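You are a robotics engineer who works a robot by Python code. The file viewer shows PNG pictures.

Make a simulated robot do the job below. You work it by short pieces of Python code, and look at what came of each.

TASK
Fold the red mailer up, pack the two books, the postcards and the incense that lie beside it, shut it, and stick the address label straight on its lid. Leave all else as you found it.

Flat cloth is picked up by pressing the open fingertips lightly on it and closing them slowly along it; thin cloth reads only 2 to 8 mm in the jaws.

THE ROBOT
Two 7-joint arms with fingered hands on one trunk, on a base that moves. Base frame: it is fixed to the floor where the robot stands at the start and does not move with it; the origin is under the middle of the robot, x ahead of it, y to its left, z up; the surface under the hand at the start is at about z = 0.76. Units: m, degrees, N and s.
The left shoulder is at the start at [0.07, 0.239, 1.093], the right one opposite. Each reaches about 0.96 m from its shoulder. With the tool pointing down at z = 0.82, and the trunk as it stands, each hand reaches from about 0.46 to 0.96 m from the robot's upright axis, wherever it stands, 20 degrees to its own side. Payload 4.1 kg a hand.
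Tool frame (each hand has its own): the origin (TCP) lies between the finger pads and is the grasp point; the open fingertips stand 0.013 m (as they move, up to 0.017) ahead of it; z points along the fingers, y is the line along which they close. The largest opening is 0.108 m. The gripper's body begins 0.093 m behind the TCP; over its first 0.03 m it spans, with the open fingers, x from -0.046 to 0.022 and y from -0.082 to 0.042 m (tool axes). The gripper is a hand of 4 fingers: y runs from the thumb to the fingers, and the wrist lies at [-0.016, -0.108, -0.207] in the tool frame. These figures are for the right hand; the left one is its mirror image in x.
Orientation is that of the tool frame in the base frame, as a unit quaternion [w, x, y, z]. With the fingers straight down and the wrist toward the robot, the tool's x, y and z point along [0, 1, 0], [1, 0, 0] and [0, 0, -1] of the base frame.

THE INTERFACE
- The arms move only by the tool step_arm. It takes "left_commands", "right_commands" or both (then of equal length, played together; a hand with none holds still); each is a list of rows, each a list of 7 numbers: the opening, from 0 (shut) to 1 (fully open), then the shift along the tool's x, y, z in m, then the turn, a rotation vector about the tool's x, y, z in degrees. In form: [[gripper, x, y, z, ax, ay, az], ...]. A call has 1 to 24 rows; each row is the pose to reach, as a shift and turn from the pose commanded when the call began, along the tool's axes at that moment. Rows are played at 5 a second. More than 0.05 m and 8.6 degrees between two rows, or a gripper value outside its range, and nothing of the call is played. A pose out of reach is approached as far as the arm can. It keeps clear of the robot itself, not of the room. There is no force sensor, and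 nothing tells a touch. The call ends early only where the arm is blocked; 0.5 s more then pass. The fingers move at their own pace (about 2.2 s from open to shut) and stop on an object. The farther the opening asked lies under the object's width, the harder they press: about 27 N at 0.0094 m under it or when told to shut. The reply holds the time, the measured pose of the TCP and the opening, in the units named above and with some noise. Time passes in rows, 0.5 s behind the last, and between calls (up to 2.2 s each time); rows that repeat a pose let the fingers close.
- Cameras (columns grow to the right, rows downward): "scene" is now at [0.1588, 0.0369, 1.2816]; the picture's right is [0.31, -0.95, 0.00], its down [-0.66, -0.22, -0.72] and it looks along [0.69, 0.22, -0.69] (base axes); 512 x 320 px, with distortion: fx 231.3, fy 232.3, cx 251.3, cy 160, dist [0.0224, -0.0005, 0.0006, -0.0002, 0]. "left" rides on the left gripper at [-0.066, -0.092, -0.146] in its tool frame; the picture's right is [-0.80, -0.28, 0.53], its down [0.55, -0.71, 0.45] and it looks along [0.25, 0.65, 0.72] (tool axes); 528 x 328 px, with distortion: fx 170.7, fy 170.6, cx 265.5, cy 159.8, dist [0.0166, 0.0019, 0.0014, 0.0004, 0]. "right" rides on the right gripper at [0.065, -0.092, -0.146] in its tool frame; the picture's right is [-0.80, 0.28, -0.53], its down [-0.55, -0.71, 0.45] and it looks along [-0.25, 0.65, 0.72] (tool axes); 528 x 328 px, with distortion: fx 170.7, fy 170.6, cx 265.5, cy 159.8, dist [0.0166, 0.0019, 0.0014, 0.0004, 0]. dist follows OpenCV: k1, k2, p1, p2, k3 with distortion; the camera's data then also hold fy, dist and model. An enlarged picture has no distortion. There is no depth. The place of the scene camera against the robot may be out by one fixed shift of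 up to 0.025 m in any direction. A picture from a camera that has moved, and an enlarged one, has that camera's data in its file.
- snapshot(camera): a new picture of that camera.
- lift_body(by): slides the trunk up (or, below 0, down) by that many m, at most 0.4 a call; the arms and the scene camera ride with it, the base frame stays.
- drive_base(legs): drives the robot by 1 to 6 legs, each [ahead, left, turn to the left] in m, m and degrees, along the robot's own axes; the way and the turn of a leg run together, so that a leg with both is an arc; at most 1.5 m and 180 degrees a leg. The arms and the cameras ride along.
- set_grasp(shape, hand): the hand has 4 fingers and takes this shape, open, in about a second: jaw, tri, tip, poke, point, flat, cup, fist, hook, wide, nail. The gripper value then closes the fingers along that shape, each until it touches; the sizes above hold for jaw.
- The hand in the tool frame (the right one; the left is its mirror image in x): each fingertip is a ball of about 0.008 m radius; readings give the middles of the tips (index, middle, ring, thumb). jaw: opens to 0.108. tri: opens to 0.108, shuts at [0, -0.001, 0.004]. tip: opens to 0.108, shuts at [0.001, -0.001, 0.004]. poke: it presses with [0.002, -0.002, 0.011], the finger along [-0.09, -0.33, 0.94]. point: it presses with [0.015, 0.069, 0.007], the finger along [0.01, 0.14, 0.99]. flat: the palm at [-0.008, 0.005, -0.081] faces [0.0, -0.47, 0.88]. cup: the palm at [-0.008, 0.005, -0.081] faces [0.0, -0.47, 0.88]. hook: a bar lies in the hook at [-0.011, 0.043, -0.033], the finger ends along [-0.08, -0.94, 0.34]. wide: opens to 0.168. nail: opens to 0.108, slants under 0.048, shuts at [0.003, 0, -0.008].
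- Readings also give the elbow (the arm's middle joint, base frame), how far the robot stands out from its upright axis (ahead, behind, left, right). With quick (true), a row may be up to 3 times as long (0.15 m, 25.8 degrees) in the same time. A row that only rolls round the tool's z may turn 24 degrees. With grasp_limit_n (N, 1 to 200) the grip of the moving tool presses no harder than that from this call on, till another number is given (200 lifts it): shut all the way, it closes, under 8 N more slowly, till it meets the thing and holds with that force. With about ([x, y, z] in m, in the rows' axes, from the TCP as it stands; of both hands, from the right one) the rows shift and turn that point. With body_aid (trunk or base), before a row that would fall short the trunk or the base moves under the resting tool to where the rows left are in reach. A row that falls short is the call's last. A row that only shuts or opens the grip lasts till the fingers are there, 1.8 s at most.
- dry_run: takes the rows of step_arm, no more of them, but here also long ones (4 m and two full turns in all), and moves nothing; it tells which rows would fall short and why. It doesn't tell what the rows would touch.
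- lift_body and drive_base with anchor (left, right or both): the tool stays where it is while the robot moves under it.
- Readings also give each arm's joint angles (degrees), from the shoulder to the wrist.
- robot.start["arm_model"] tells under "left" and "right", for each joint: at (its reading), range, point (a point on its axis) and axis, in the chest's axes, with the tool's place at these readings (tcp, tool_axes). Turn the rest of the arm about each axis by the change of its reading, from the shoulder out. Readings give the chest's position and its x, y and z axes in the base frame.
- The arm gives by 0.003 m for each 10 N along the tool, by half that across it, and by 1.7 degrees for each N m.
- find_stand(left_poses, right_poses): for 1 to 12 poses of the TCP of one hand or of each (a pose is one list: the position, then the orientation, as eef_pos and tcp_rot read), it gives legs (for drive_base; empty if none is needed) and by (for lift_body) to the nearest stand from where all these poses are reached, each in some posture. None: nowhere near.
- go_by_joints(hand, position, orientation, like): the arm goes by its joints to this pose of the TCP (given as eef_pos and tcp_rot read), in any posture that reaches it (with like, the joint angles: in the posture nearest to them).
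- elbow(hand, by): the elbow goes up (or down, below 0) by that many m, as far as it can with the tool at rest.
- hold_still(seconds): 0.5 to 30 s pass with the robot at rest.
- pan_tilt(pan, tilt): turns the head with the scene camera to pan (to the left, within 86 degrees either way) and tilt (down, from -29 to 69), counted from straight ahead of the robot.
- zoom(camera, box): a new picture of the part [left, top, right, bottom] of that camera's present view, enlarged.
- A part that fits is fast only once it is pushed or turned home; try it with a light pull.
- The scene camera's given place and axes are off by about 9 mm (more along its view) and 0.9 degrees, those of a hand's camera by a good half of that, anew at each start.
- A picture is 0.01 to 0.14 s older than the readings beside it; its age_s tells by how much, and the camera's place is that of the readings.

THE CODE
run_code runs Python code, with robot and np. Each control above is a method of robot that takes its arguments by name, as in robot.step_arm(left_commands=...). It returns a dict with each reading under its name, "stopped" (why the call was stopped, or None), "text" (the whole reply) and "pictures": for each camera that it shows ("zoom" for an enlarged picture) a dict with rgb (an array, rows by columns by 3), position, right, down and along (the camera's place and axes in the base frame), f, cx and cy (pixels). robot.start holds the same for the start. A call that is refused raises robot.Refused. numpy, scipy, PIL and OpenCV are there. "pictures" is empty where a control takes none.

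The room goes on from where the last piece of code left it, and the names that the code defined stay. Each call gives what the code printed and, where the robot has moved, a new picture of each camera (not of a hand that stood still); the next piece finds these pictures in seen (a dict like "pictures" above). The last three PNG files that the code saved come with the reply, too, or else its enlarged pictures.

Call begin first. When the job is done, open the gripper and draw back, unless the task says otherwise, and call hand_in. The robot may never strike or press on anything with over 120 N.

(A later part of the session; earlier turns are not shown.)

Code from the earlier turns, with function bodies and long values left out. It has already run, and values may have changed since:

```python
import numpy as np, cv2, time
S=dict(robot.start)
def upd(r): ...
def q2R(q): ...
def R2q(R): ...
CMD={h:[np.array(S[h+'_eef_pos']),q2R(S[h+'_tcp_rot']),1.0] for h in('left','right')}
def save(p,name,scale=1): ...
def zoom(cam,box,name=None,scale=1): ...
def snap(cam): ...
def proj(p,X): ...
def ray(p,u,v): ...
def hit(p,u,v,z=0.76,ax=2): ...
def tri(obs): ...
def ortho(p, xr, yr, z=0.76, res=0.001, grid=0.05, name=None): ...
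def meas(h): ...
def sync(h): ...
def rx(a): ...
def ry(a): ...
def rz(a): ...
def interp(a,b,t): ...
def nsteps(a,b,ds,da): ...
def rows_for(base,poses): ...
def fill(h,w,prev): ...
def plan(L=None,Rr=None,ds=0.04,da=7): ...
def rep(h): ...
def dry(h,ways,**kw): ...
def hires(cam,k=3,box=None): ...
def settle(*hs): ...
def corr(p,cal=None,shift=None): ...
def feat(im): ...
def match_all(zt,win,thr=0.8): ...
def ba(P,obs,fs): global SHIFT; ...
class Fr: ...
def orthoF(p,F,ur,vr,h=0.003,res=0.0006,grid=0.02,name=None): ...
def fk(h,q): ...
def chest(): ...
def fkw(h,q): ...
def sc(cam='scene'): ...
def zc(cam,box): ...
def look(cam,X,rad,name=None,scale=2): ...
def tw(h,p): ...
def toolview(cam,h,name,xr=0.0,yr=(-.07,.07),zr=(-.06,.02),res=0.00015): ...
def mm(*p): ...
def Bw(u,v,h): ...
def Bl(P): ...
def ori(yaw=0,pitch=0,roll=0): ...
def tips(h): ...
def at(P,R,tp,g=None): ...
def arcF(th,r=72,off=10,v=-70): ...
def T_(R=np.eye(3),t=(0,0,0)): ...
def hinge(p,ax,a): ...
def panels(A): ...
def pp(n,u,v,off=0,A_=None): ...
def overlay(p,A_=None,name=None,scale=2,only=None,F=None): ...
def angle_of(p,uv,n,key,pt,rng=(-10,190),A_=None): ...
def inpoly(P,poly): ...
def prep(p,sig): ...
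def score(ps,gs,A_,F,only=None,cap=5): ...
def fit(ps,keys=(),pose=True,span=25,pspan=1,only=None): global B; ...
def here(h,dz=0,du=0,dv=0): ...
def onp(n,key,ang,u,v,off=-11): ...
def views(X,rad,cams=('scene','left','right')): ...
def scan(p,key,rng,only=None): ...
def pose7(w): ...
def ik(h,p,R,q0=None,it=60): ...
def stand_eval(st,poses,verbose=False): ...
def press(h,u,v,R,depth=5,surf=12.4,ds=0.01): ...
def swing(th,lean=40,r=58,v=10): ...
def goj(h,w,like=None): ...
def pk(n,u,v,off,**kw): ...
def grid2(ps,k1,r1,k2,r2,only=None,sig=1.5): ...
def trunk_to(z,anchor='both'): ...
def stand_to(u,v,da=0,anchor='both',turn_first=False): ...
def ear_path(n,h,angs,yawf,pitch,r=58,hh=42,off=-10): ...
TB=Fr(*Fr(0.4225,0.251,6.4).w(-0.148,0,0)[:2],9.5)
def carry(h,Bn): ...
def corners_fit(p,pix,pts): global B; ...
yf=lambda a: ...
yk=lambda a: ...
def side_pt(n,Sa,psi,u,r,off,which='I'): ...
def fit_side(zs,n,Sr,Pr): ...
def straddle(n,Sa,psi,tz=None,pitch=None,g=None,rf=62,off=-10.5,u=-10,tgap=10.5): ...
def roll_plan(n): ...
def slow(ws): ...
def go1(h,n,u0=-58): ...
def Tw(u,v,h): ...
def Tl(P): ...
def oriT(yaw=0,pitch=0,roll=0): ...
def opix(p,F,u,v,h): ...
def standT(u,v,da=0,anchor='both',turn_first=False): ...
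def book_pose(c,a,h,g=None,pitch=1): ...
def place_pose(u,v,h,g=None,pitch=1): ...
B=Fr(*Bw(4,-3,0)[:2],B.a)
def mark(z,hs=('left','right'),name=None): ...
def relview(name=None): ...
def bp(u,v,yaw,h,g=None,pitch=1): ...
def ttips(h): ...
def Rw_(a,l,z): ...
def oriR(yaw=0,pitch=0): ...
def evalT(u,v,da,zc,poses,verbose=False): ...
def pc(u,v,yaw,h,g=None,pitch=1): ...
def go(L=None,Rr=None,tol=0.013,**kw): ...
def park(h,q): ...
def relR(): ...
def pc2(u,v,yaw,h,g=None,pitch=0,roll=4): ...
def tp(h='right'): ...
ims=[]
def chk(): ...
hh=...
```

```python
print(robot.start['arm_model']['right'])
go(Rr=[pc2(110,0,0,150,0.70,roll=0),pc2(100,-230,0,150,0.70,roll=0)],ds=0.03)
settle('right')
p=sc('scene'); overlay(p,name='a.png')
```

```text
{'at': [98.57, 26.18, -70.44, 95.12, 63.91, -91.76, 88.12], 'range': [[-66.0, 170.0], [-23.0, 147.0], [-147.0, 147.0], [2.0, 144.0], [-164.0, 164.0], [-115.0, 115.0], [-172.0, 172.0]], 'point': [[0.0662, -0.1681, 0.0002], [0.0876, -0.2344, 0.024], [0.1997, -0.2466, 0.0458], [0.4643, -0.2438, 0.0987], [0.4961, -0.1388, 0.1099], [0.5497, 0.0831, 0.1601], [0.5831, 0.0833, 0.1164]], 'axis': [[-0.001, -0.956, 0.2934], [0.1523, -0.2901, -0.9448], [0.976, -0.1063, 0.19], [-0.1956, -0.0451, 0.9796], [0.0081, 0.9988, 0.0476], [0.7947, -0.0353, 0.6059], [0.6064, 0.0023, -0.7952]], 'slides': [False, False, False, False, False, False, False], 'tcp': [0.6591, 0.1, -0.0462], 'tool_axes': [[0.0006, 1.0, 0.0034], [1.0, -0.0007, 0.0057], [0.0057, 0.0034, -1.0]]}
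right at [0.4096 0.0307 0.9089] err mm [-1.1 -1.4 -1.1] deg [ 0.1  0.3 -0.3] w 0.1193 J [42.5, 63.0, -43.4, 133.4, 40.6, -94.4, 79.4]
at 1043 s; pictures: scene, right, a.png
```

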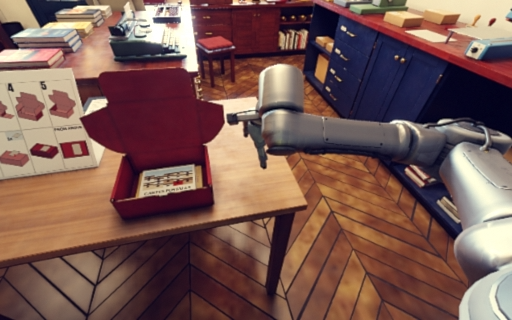

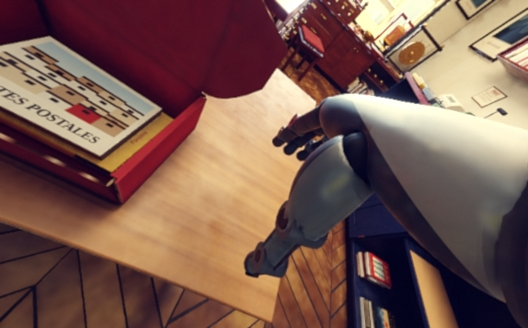

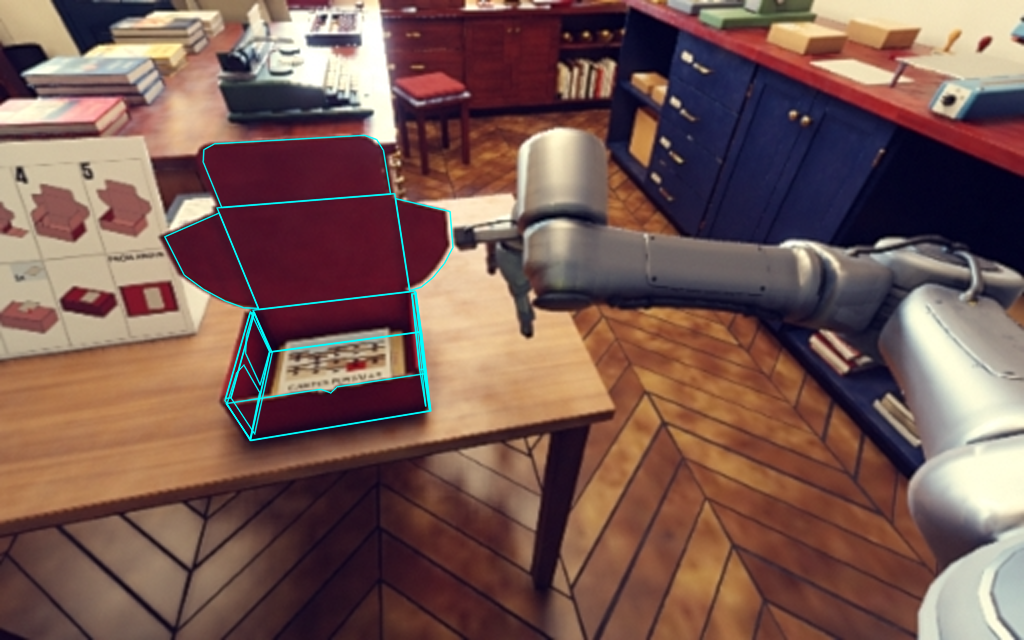

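```python
def TP(u,v,h,yaw,pitch=0,roll=0,g=None): return (Tw(u,v,h),oriT(yaw,pitch,roll),g)
inc=[TP(540,143,120,87,0,-10),TP(540,143,13,87,0,-10)]
inc0=[TP(540,143,120,87,0,0),TP(540,143,13,87,0,0)]
inc20=[TP(540,143,120,87,0,-20),TP(540,143,13,87,0,-20)]
for da in (0,20,40,60):
    for v in (-100,50,200,350):
        print(da,v,[evalT(-360,v,da,zc,{'right':inc0+inc+inc20}) for zc in (1.0,1.1)])
```

```text
0 -100 [[-168, -173, -145, -150, -121, -127], [-195, -218, -175, -200, -153, -183]]
0 50 [[-127, -130, -98, -102, -67, -73], [-132, -150, -103, -125, -73, -98]]
0 200 [[-96, -97, -64, -65, -31, -32], [-95, -109, -64, -80, -31, -49]]
0 350 [[-101, -100, -68, -67, -34, -34], [-100, -112, -67, -81, -34, -50]]
20 -100 [[-95, -97, -65, -68, -34, -36], [-98, -116, -68, -89, -36, -60]]
20 50 [[-43, -42, -9, -6, -1377, -1385], [-41, -55, -6, -25, 33, 23]]
20 200 [[-26, -24, 24, 25, 43, 44], [-25, -37, 25, 13, 44, 37]]
20 350 [[-34, -32, 14, 17, 39, 40], [-29, -41, 17, -5, 40, 33]]
40 -100 [[-14, -12, 28, 29, 45, 45], [-13, -29, -1428, -1437, -1502, -1745]]
40 50 [[31, 33, 43, 49, 51, 60], [33, 25, 48, 44, 57, 56]]
40 200 [[32, 36, 39, 45, 47, 55], [36, 30, 44, 47, 53, 59]]
40 350 [[18, 21, 31, 37, 39, 45], [21, 9, 36, 36, 45, 49]]
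60 -100 [[39, 40, 47, 54, 55, 60], [40, 35, 54, 49, 60, 59]]
60 50 [[36, 48, 45, 50, 51, 53], [37, 45, 51, 55, 53, 57]]
60 200 [[16, 11, 21, 7, 24, 19], [8, 40, 40, 45, 43, 49]]
60 350 [[5, 12, 28, 36, 21, 29], [12, 2, 35, 31, 29, 41]]
at 1043 s; pictures: none, as the robot has not moved
```

```python
fit([sc('scene')],(),True,only=['F','K','D','T','DL','DR'] if False else None)
print(Tl(Bw(0,0,0)),B.a-TB.a)
upd(robot.set_grasp(shape='jaw',hand='right')); CMD['right'][2]=1; settle('right')
W=[(Tw(100,-200,150),oriT(45),0.35),(Bw(-12,-119,135),ori(90),0.35),(Bw(-12,-119,64),ori(90),0.35),(Bw(-12,-119+230,64),ori(90),0.0)]
r=dry('right',W)
overlay(sc('scene'),name='a.png')
```

```text
moved [-2.8  3.4  1.3] B [0.4034 0.2793] 10.36 {}
[133.5685  23.0469   0.    ] 0.8600000000000012
every row is in reach
right fingertips at the last pose, as now bent (base frame): [[0.352, 0.445, 0.821], [0.371, 0.451, 0.821], [0.388, 0.455, 0.825], [0.39, 0.329, 0.823]]
at 1045 s; pictures: scene, right, a.png
```

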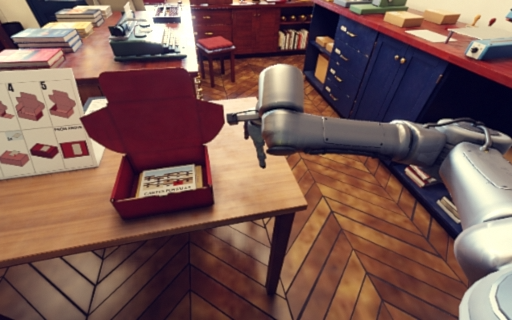

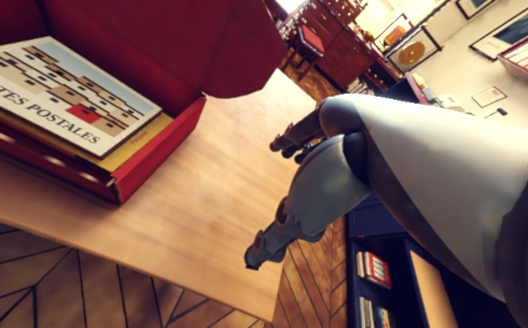

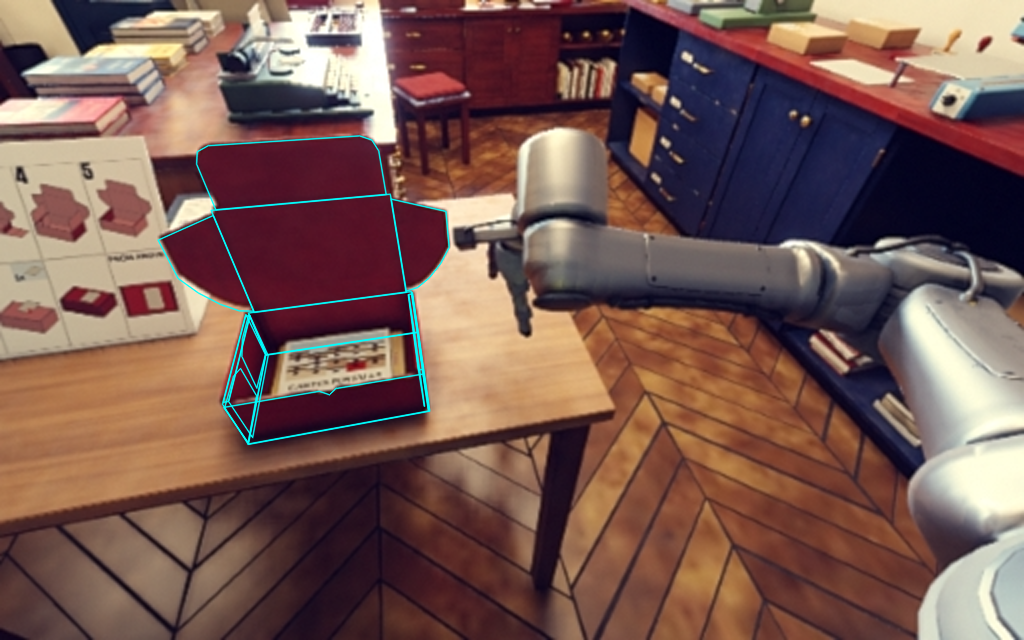

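```python
B=Fr(*Tw(135,20.5,0)[:2],9.3)
go(Rr=[(Tw(100,-200,150),oriT(45),0.35),(Bw(-8,-119,135),ori(90),0.35),(Bw(-8,-119,105),ori(90),0.35)],ds=0.03)
z=look('scene',Bw(0,-119,90),0.13,name='a.png')
z=look('right',Bw(0,-119,90),0.10,name='b.png')
```

```text
right at [0.4175 0.1605 0.8646] err mm [ 1.   2.2 -0.4] deg [-0.1  0.2 -0.1] w 0.0385 J [54.9, 53.1, -47.8, 104.4, 90.3, -65.7, -23.6]
at 1048 s; pictures: scene, right, a.png, b.png
```

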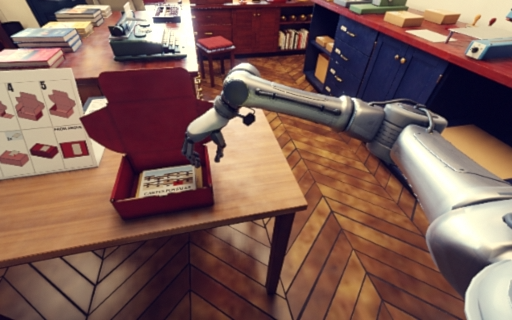

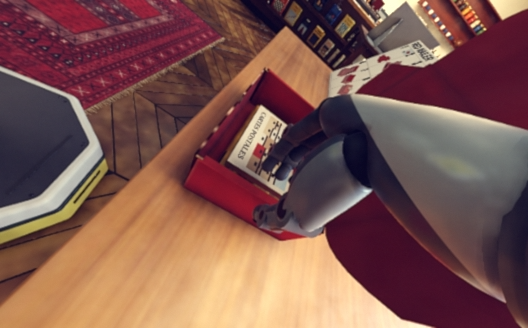

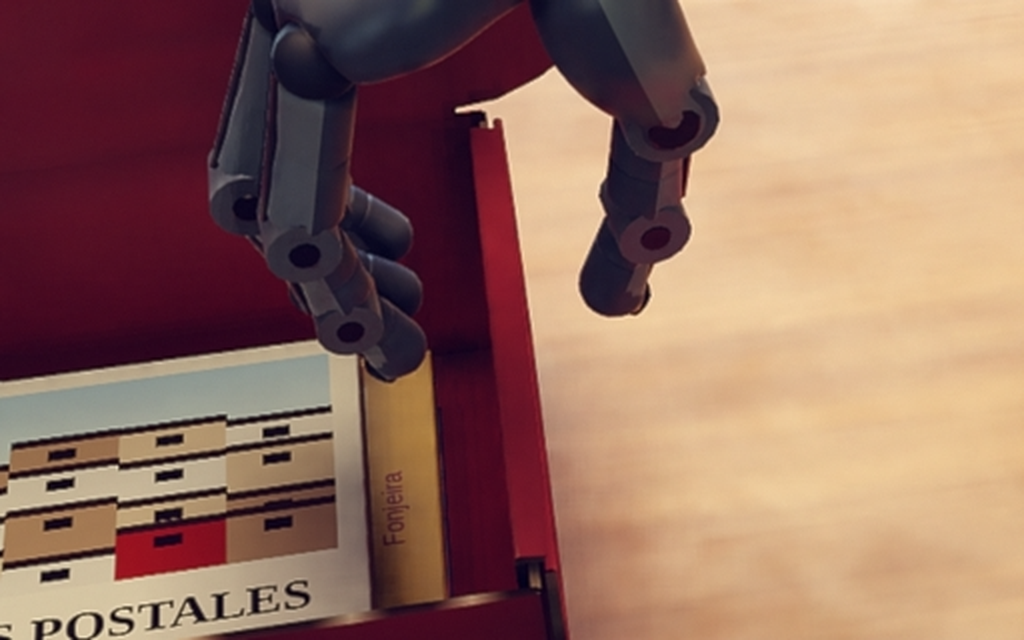

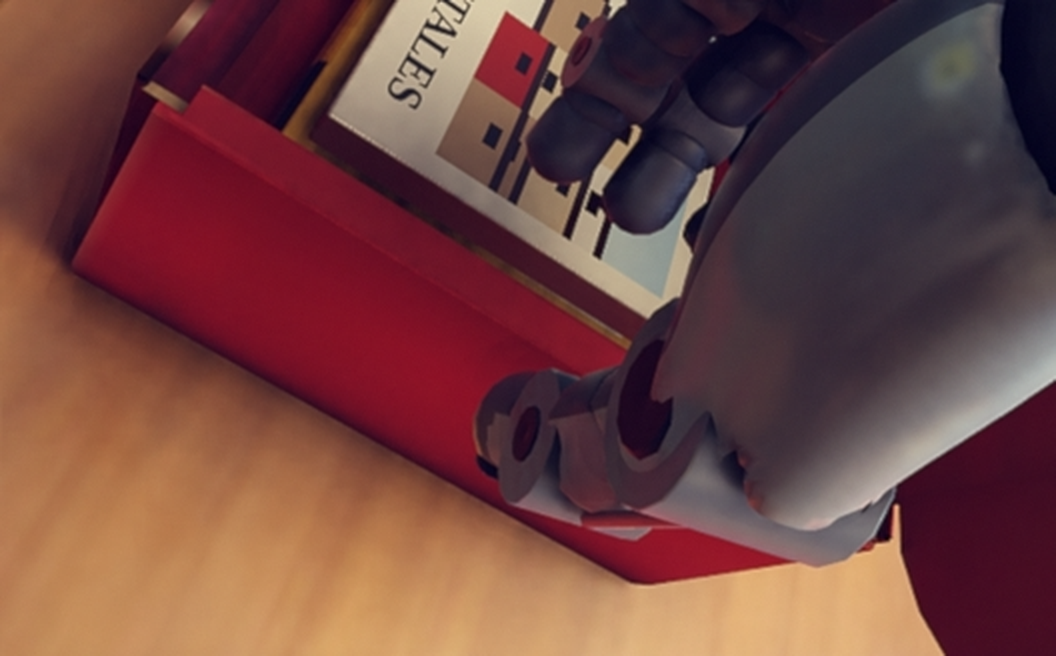

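```python
go(Rr=[(Bw(3,-119,100),ori(90),0.35),(Bw(3,-119,66),ori(90),0.35)],ds=0.015)
go(Rr=[(None,None,0.0)],grasp_limit_n=8); upd(robot.hold_still(seconds=1.0)); tp()
Bn=Fr(*Tw(135,120,0)[:2],9.5)
go(Rr=[carry('right',Bn)],ds=0.012); B=Bn; tp()
overlay(sc('scene'),name='a.png')
```

```text
right at [0.4287 0.1614 0.8267] err mm [1.3 1.3 0.7] deg [-0.1  0.1 -0.1] w 0.0385 J [52.9, 50.9, -49.0, 100.4, 88.6, -63.9, -27.3]
right at [0.4286 0.1613 0.8264] err mm [1.2 1.2 0.4] deg [ 0.   0.  -0.2] w 0.0071 J [52.8, 50.8, -49.0, 100.5, 88.6, -63.8, -27.2]
t 1053.0 w 0.0072 tips [[9.1, 9.9, 4.8], [-9.7, 9.8, 3.0], [-28.4, 9.6, 0.1], [0.4, -12.4, 1.8]] h [61.6, 63.4, 66.3, 64.6] u [130.0, 148.8, 167.5, 138.5]
right at [0.4119 0.2593 0.8277] err mm [0.5 1.  1.7] deg [-0.1 -0.  -0.2] w 0.0052 J [58.8, 39.8, -53.6, 94.6, 82.6, -63.1, -20.7]
t 1055.3 w 0.0052 tips [[8.5, 9.4, 4.7], [-9.1, 9.3, 3.9], [-28.4, 9.6, 0.1], [0.1, -13.6, 2.7]] h [63.0, 63.8, 67.6, 65.0] u [130.2, 147.8, 167.1, 138.5]
at 1055 s; pictures: scene, right, a.png
```

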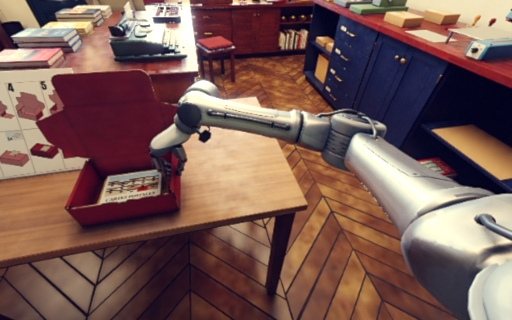

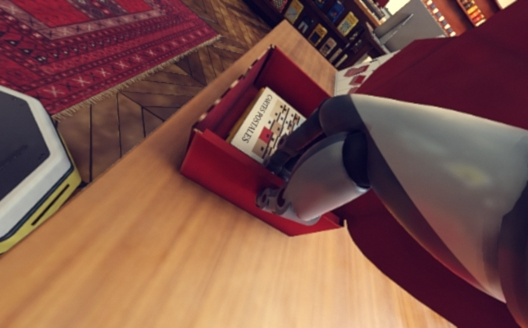

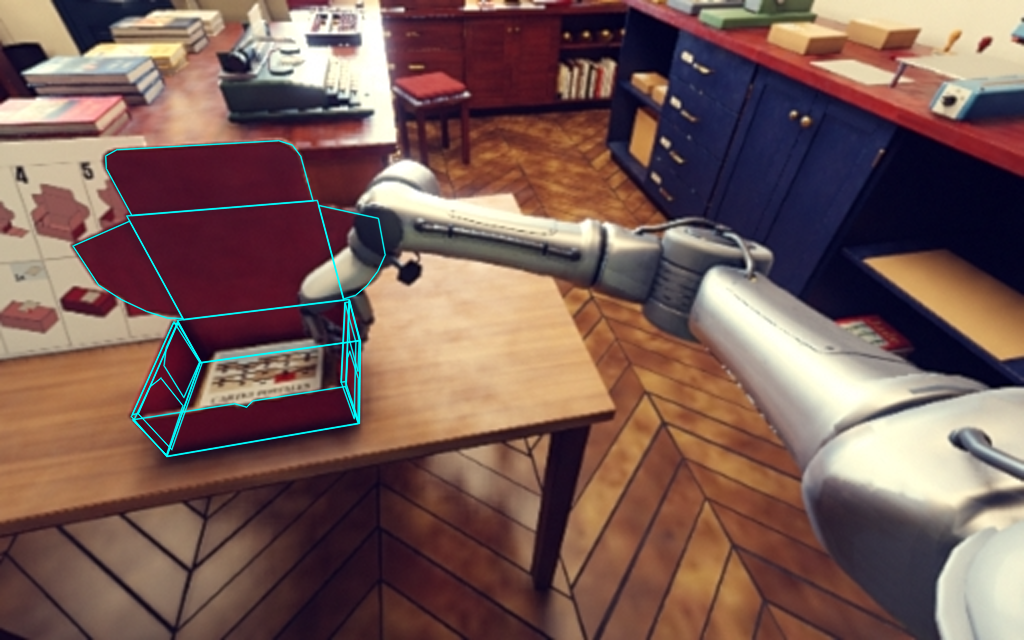

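```python
Bn=Fr(*Tw(128,250,0)[:2],9.5)
r=dry('right',[carry('right',Bn)])
go(Rr=[carry('right',Bn)],ds=0.012); B=Bn; tp()
go(Rr=[(None,None,0.35)]); upd(robot.hold_still(seconds=0.6))
go(Rr=[(Bw(0,-119,125),ori(90),0.35),(Tw(130,-60,150),oriT(88),0.35)],ds=0.03)
upd(robot.pan_tilt(pan=-5,tilt=38))
overlay(sc('scene'),name='a.png')
```

```text
every row is in reach
right fingertips at the last pose, as now bent (base frame): [[0.373, 0.394, 0.822], [0.391, 0.397, 0.823], [0.409, 0.401, 0.827], [0.386, 0.374, 0.824]]
right at [0.3832 0.387  0.8278] err mm [0.2 1.7 1.8] deg [-0.1 -0.  -0.2] w 0.0054 J [66.5, 24.3, -58.1, 81.3, 78.0, -61.1, -16.1]
t 1058.0 w 0.0054 tips [[8.5, 9.4, 4.7], [-10.5, 8.4, 4.1], [-28.4, 9.6, 0.1], [0.1, -13.6, 2.7]] h [63.1, 63.7, 67.7, 65.1] u [123.0, 142.0, 159.9, 131.3]
right at [0.3832 0.387  0.8277] err mm [0.2 1.7 1.7] deg [-0.1 -0.  -0.1] w 0.0364 J [66.5, 24.3, -58.0, 81.3, 78.0, -61.1, -16.1]
right at [0.4142 0.198  0.9112] err mm [0.7 1.2 1.2] deg [-0.1 -0.1  0.3] w 0.0365 J [60.5, 50.2, -47.2, 104.1, 89.3, -68.5, -16.8]
at 1064 s; pictures: scene, right, a.png
```

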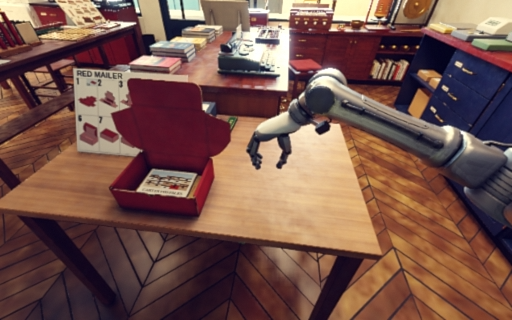

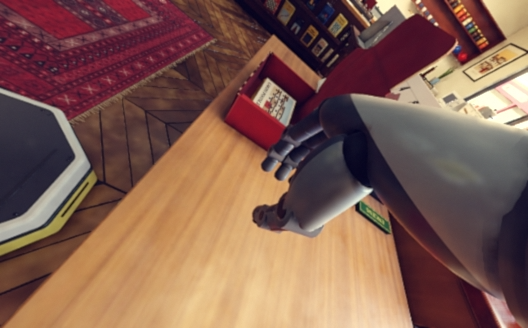

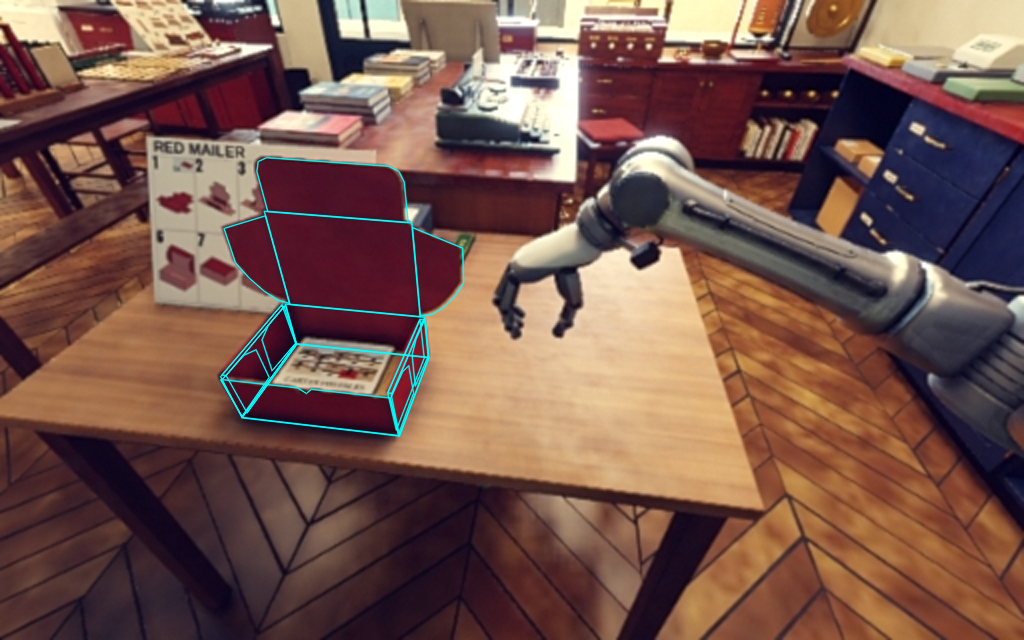

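```python
print(evalT(-360,-20,45,1.1,{'right':[TP(390,-40,150,88),TP(545,143,120,87),TP(545,143,13,87),TP(300,-100,150,60)]},True))
go(Rr=[(Tw(220,-100,150),oriT(88),0.35)],ds=0.03)
x,y,a=S['robot x, y, heading']; print(Tl([x,y,0.76]),a-TB.a)
standT(-360,-20,a-TB.a,anchor=None)
print(Tl(CMD['right'][0]))
standT(-360,-20,45,anchor='right')
print(Tl(CMD['right'][0])); rep('right')
upd(robot.pan_tilt(pan=-35,tilt=36))
x,y,a=S['robot x, y, heading']; print(Tl([x,y,0.76]),a-TB.a)
```

```text
right [ 56. 107. -66. 105. 129. -46. -44.] elbow [  27. -615.  454.]
right [ 62.  61. -42.  51. 100. -72. -46.] elbow [ 126. -380.  315.]
right [ 55.  52. -32.  42.  91. -69. -54.] elbow [ 113. -353.  253.]
right [ 33. 129. -63. 135.  95. -14.  11.] elbow [ -73. -647.  553.]
[35, 31, 22, 9]
right at [0.5102 0.1737 0.9105] err mm [1.3 1.5 0.5] deg [-0.   0.1  0.3] w 0.0365 J [64.5, 46.9, -45.2, 82.3, 95.9, -73.5, -34.7]
[-526.051   -76.4273    0.    ] 12.2
robot in B [-489. -277.    0.] 12.4 chest 1.1277
[386.6489 -42.6023 151.6   ]
robot in B [-487. -268.    0.] 44.8 chest 1.1322
[387.3884 -43.0303 150.7   ]
right at [0.6646 0.256  0.9107] err mm [0. 0. 0.] deg [0. 0. 0.] w 0.0365 J [13.2, 102.8, -23.0, 104.3, 124.7, -46.7, -42.6]
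[-359.4105  -17.9286    0.    ] 44.8
at 1075 s; pictures: scene, right, left
```

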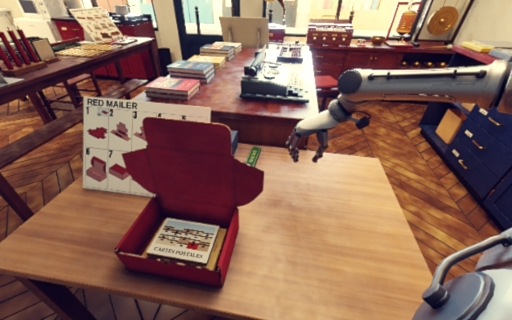

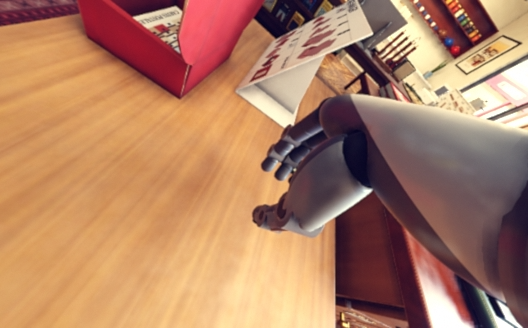

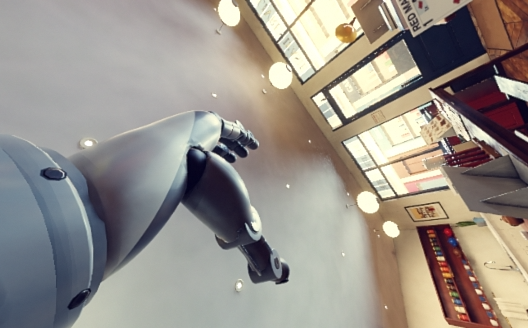

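```python
z=look('scene',Tw(557,143,10),0.12,name='a.png')
orthoF(z,TB,(0.45,0.68),(0.06,0.26),h=0.016,res=0.0004,name='b.png')
print(Tl(corr(sc('scene'))['position']) if False else Tl(sc('scene')['position']))
```

```text
[-198.8295   25.6507  564.6809]
at 1075 s; pictures: a.png, b.png
```

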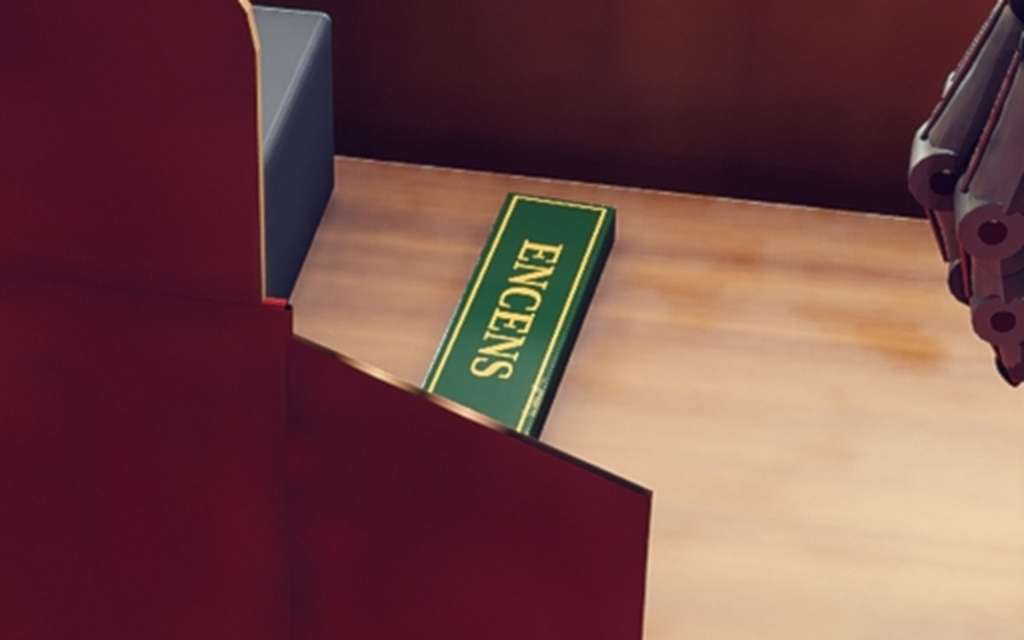

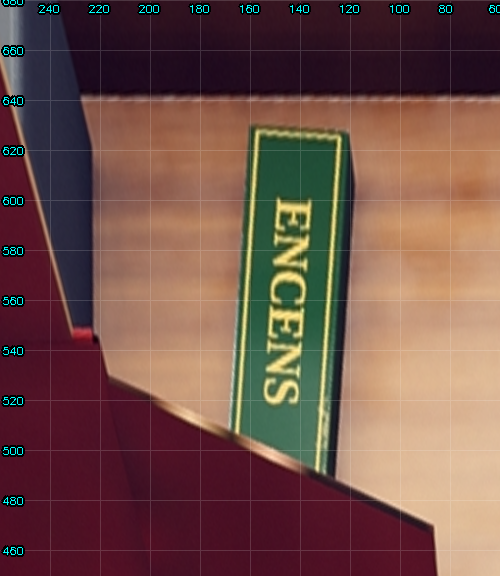

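```python
r=dry('right',[TP(450,90,130,88,0,0,0.52),TP(550,145,100,86.3),TP(550,145,14,86.3)])
go(Rr=[TP(470,110,110,88,0,0,0.52)],ds=0.03); settle('right')
z=look('right',Tw(520,280,70),0.16,name='a.png')
```

```text
every row is in reach
right fingertips at the last pose, as now bent (base frame): [[0.781, 0.495, 0.771], [0.8, 0.497, 0.772], [0.818, 0.499, 0.776], [0.797, 0.441, 0.772]]
right at [0.7192 0.4204 0.8694] err mm [-1.6 -0.2 -0.6] deg [-0.1 -0.1  0.2] w 0.0545 J [42.7, 71.7, -34.8, 81.8, 98.5, -62.5, -33.1]
at 1077 s; pictures: scene, right, a.png
```

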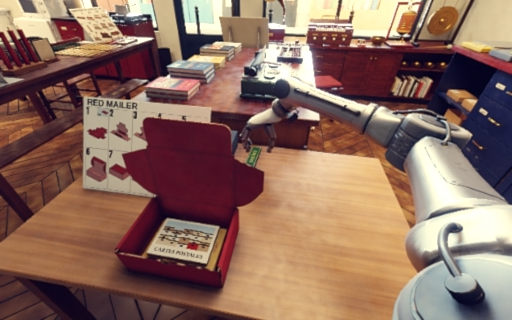

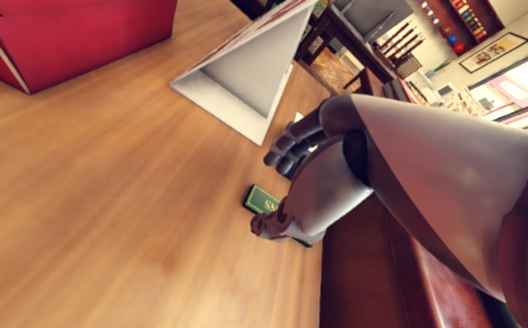

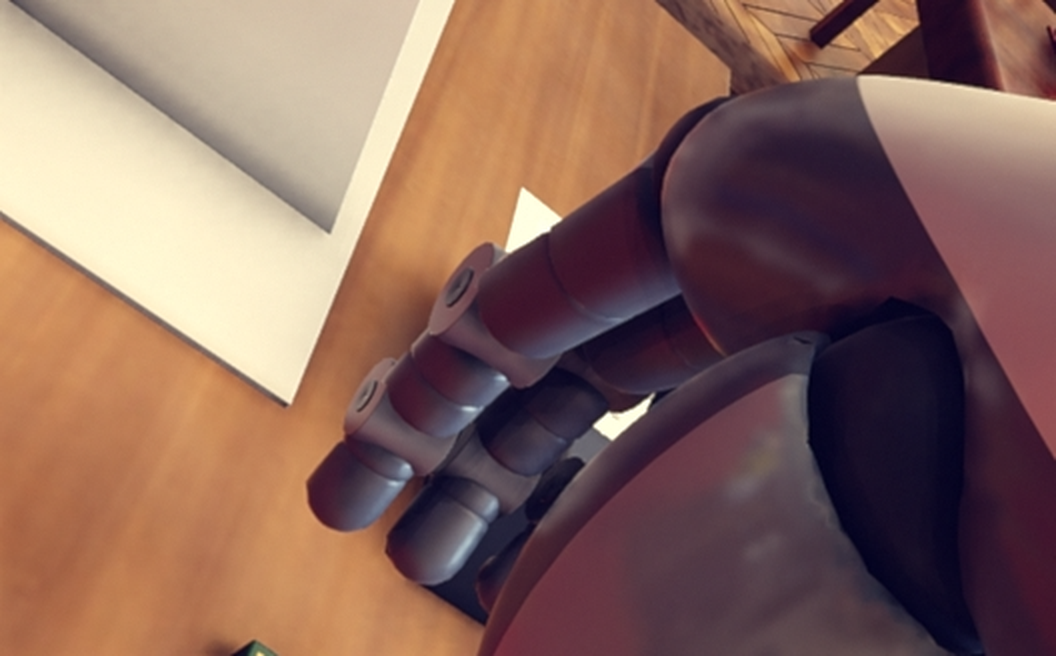

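```python
go(Rr=[TP(550,100,150,80,0,0,0.52)],ds=0.03); settle('right')
zl1=look('right',Tw(520,280,70),0.16,name='a.png')
go(Rr=[TP(550,145,70,86.3,0,0,0.52)],ds=0.02); settle('right')
zl2=look('right',Tw(520,280,70),0.16,name='b.png')
z=look('scene',Tw(557,143,30),0.12,name='c.png')
```

```text
right at [0.8015 0.4245 0.9113] err mm [0.1 0.6 1.3] deg [-0.  -0.1 -0.2] w 0.0544 J [54.1, 66.4, -35.3, 60.2, 96.3, -69.2, -37.2]
right at [0.7941 0.4674 0.8319] err mm [ 0.2 -0.9  1.9] deg [0.4 0.4 0. ] w 0.0544 J [57.4, 54.3, -35.5, 42.6, 95.4, -69.2, -53.1]
at 1081 s; pictures: scene, right, a.png, b.png, c.png
```

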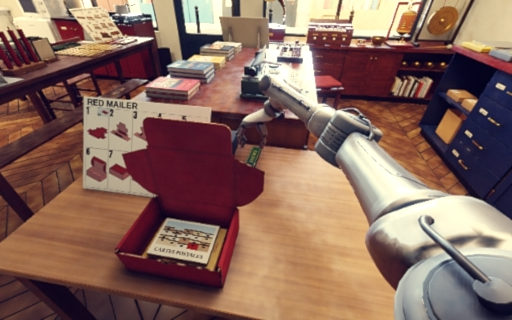

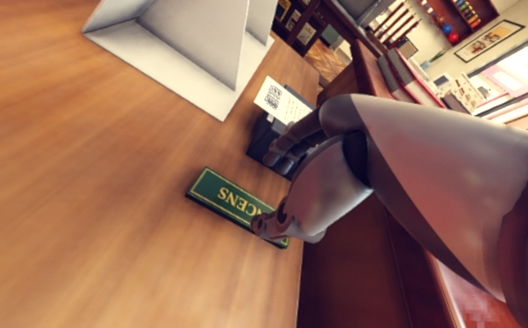

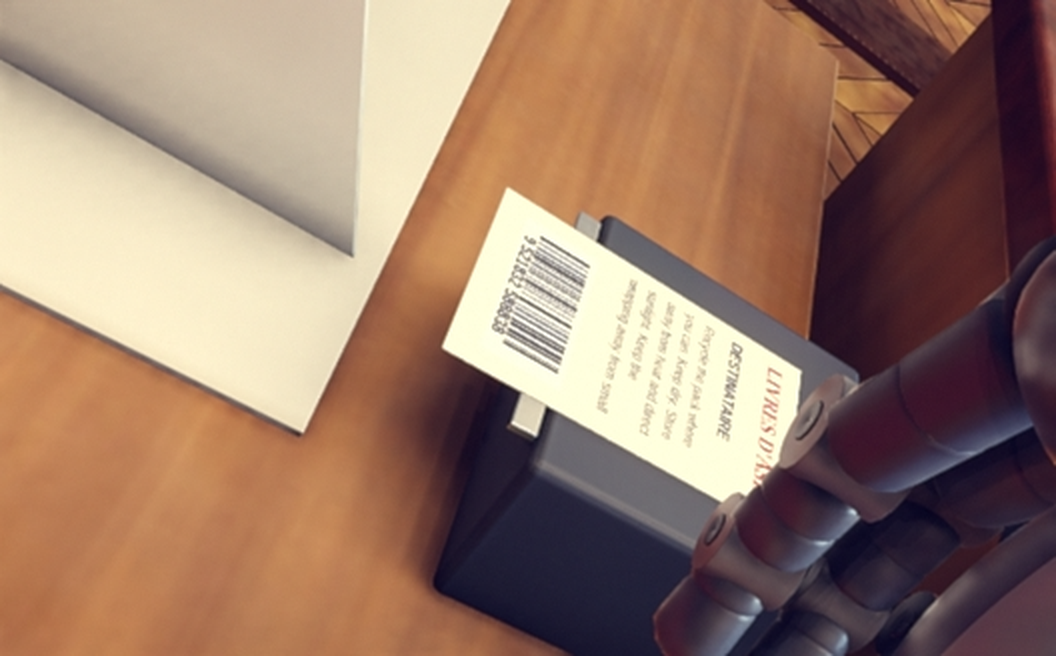

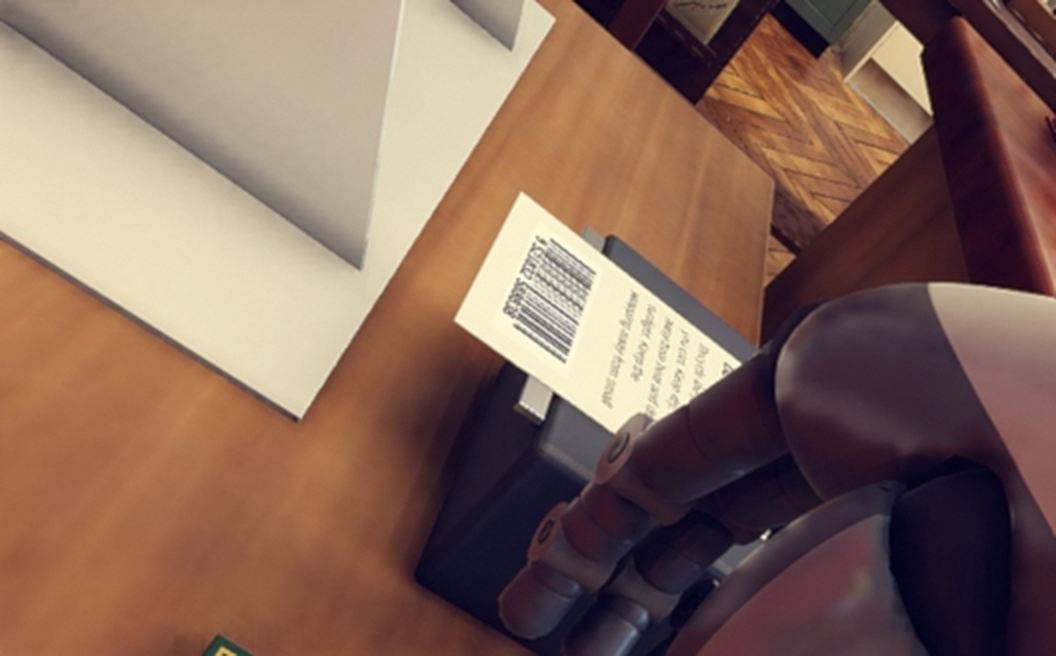

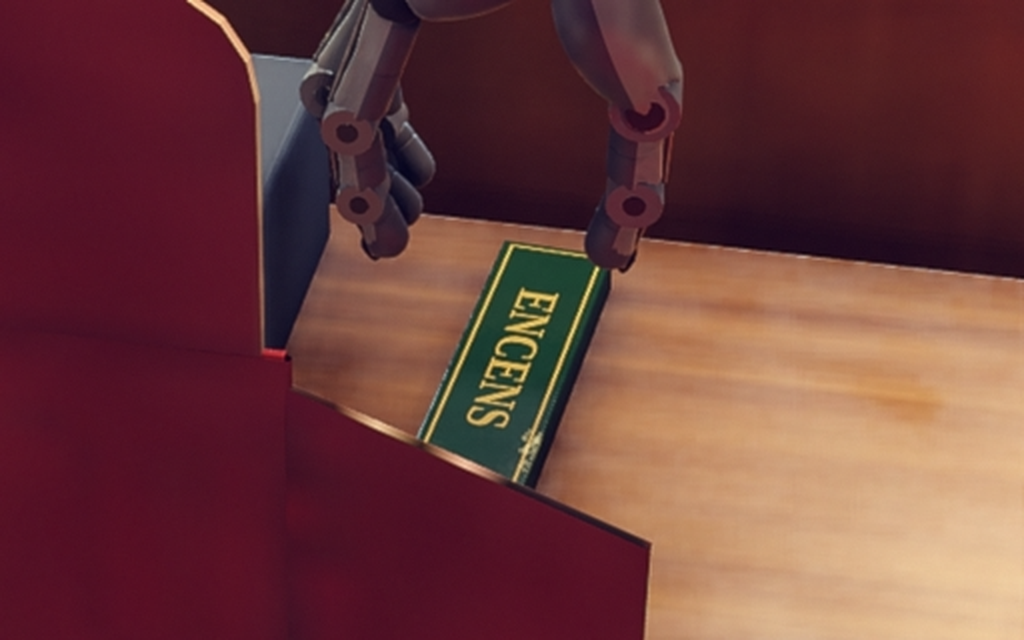

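```python
go(Rr=[TP(550,145,30,86.3,0,0,0.52)],ds=0.015)
go(Rr=[TP(550,145,13,86.3,0,0,0.52)],ds=0.008); tp()
zl3=look('right',Tw(520,280,70),0.16,name='a.png')
z=look('right',Tw(550,145,15),0.10,name='b.png')
```

```text
right at [0.7955 0.469  0.7886] err mm [ 1.6  0.7 -1.4] deg [ 0.  -0.1  0. ] w 0.0544 J [57.1, 50.5, -35.1, 36.0, 94.4, -67.1, -58.3]
right at [0.7965 0.4693 0.7734] err mm [2.6 1.  0.4] deg [ 0.1 -0.2  0. ] w 0.0544 J [57.4, 48.7, -34.6, 32.2, 94.3, -66.5, -61.1]
t 1083.6 w 0.0544 tips [[8.7, 34.9, 5.1], [-10.2, 35.6, 3.7], [-27.4, 36.5, 0.0], [-2.5, -35.8, 3.0]] h [8.3, 9.8, 13.6, 10.3] u [546.2, 565.1, 582.4, 552.9]
at 1084 s; pictures: scene, right, a.png, b.png
```

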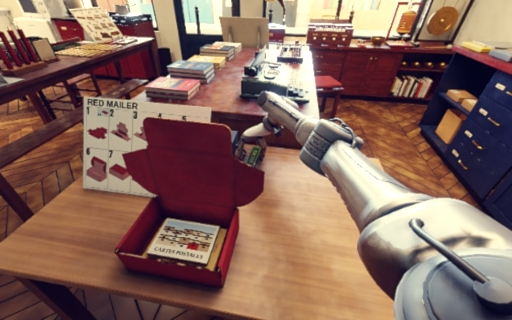

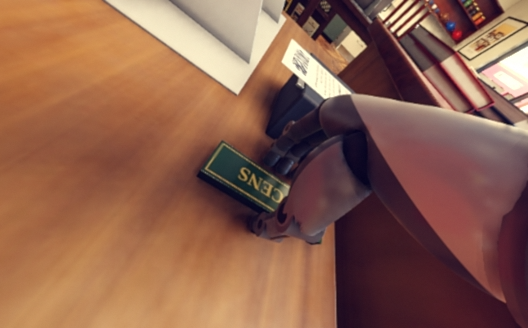

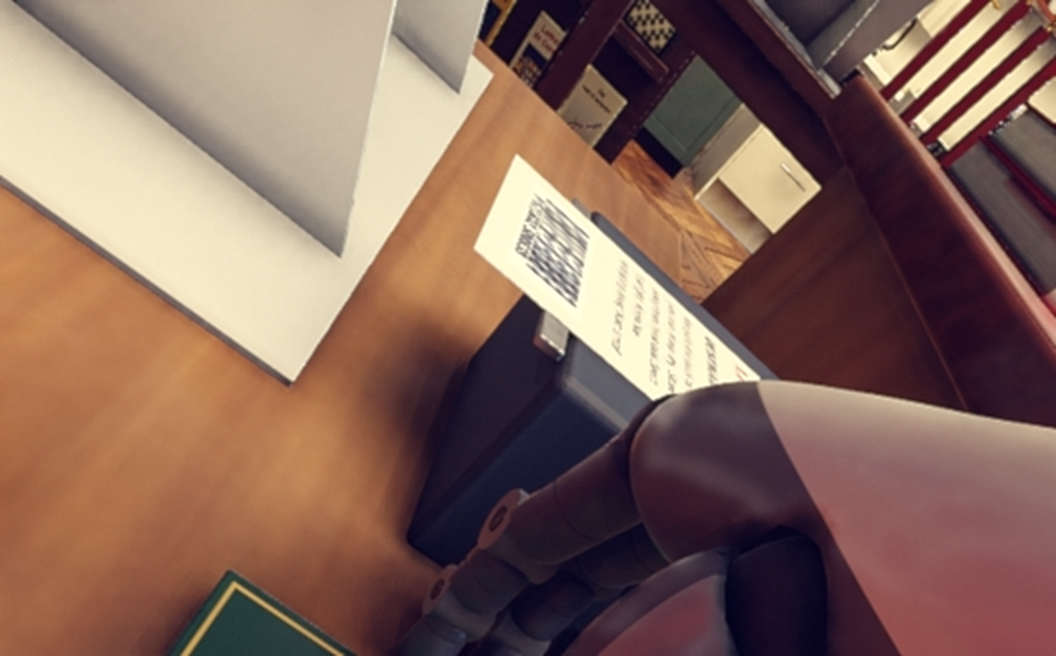

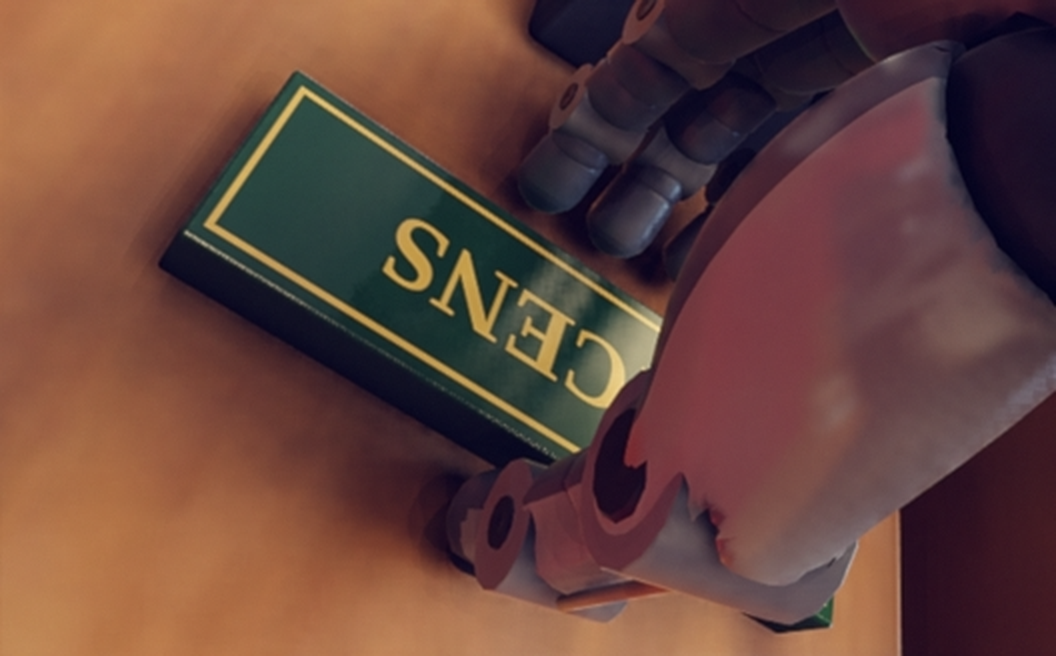

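```python
def T2(obs):
    X,res=tri([(p,(u+.5)/2-.5,(v+.5)/2-.5) for p,u,v in obs]); print(np.round(Tl(X),1),np.round(res*1000,1)); return X
LA=T2([(zl1,509,187),(zl2,522,192),(zl3,517,153)])
LB=T2([(zl1,443,347),(zl2,454,320),(zl3,473,247)])
T2([(zl1,507,428),(zl2,515,408),(zl3,534,344)])
T2([(zl1,302,434),(zl2,301,420),(zl3,291,385)])
T2([(zl1,434,584),(zl2,416,578),(zl3,407,540)])
T2([(zl1,535,467),(zl2,541,447),(zl3,562,382)])
go(Rr=[TP(550,145,13.5,86.3,0,0,0.15)],grasp_limit_n=7); upd(robot.hold_still(seconds=1.0)); tp()
go(Rr=[TP(549,144,30,86.3,0,0,0.15)],ds=0.006); upd(robot.hold_still(seconds=1.0)); tp()
z=look('right',Tw(550,145,25),0.10,name='b.png')
```

```text
[496.7 320.   81.4] [0.2 0.4 0.3]
[497.1 243.4  81.3] [0.3 0.5 0.3]
[521.5 232.1  77.6] [0.6 0.9 0.4]
[475.5 257.    5.9] [0.6 0.9 0.3]
[530.9 225.4   6.3] [0.5 0.6 0.1]
[531.5 223.4  78.7] [0.7 1.  0.4]
right at [0.7954 0.4702 0.7731] err mm [ 1.5  1.9 -0.4] deg [ 0.  -0.1  0.2] w 0.0312 J [58.1, 48.2, -34.6, 30.6, 94.3, -66.8, -62.0]
t 1085.3 w 0.0352 tips [[9.2, 23.8, 4.6], [-10.0, 25.5, 4.2], [-26.9, 23.6, 1.4], [-2.0, -26.8, 3.5]] h [8.7, 9.2, 12.0, 9.8] u [544.0, 563.2, 580.0, 551.9]
right at [0.794  0.4686 0.788 ] err mm [ 0.9  1.5 -2. ] deg [-0.2 -0.2  0. ] w 0.0348 J [56.1, 51.0, -34.7, 38.1, 93.8, -67.1, -56.9]
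t 1087.4 w 0.0348 tips [[9.2, 23.8, 4.6], [-9.4, 25.0, 3.3], [-27.6, 25.4, -0.1], [-2.0, -26.8, 3.5]] h [23.5, 24.8, 28.3, 24.8] u [542.3, 561.0, 579.1, 550.3]
at 1087 s; pictures: scene, right, b.png
```

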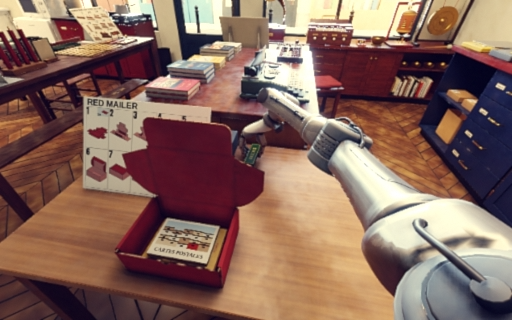

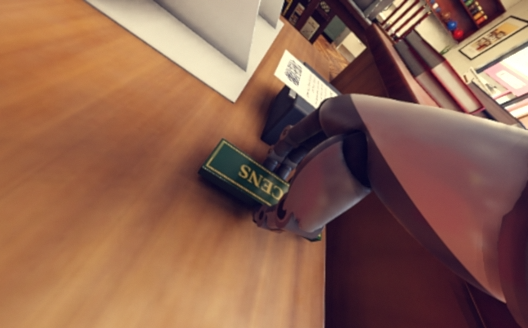

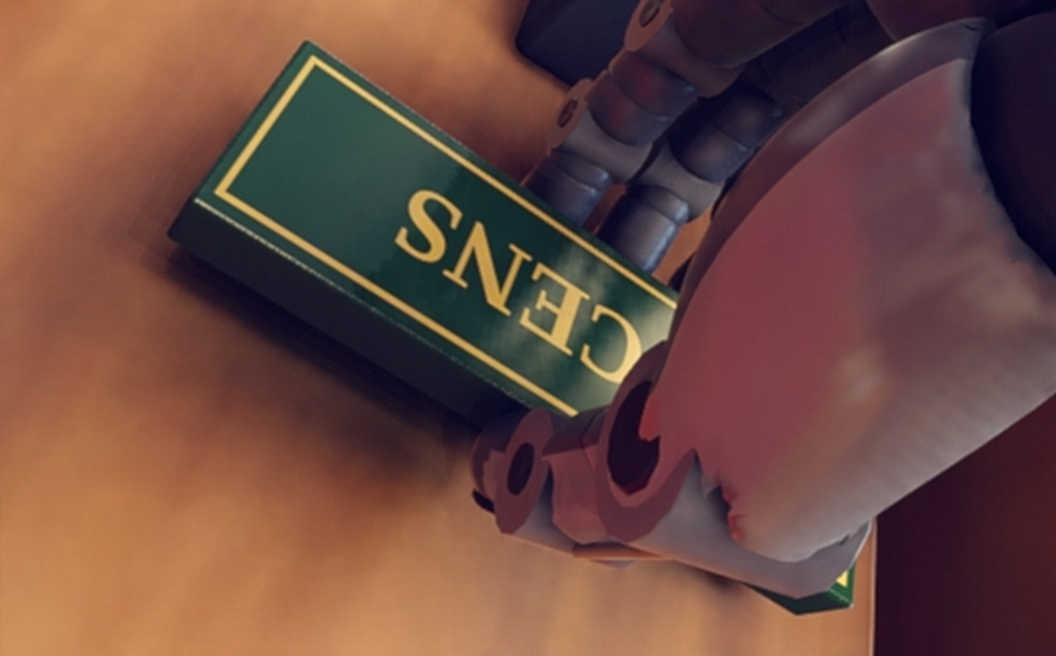

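```python
go(Rr=[TP(540,130,110,86.3,0,0,0.15),TP(390,-70,140,86.3,0,0,0.15)],ds=0.025); tp()
x,y,a=S['robot x, y, heading']
standT(-570,-20,a-TB.a,anchor=None); print(Tl(CMD['right'][0])); tp()
standT(-570,-20,10,anchor='right'); print(Tl(CMD['right'][0])); tp(); rep('right')
upd(robot.pan_tilt(pan=5,tilt=40))
r=dry('right',[TP(140,-60,140,45),TP(120,-20,140,0),TP(120,250,130,0),TP(128,250,60,0)])
```

```text
right at [0.6702 0.2319 0.8979] err mm [-1.4  2.1 -2.1] deg [-0.1 -0.2  0. ] w 0.0343 J [5.2, 104.7, -19.2, 103.0, 128.6, -44.1, -46.5]
t 1091.1 w 0.0343 tips [[8.3, 24.0, 4.2], [-9.4, 25.0, 3.3], [-27.4, 24.7, -0.2], [-2.0, -26.8, 3.5]] h [133.6, 134.6, 138.2, 134.5] u [382.2, 399.9, 417.9, 389.2]
robot in B [-699. -269.    0.] 44.5 chest 1.1326
[179.3561 -70.7755 138.8   ]
t 1093.8 w 0.0346 tips [[8.8, 23.4, 3.9], [-9.4, 25.0, 3.3], [-27.4, 24.7, -0.2], [-2.0, -26.8, 3.5]] h [134.8, 135.4, 139.0, 135.4] u [172.1, 190.4, 208.3, 179.6]
robot in B [-698. -269.    0.] 10.3 chest 1.1327
[179.0614 -68.9012 138.5   ]
t 1099.6 w 0.0346 tips [[8.8, 23.4, 3.9], [-9.4, 25.0, 3.3], [-27.4, 24.7, -0.2], [-2.0, -26.8, 3.5]] h [134.5, 135.1, 138.5, 135.1] u [171.9, 190.1, 208.1, 179.2]
right at [0.4634 0.1961 0.8985] err mm [0. 0. 0.] deg [0. 0. 0.] w 0.0346 J [61.9, 45.6, -42.6, 81.5, 93.3, -74.6, -35.8]
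every row is in reach
right fingertips at the last pose, as now bent (base frame): [[0.383, 0.514, 0.817], [0.387, 0.497, 0.817], [0.39, 0.479, 0.821], [0.334, 0.495, 0.818]]
at 1101 s; pictures: scene, right, left
```

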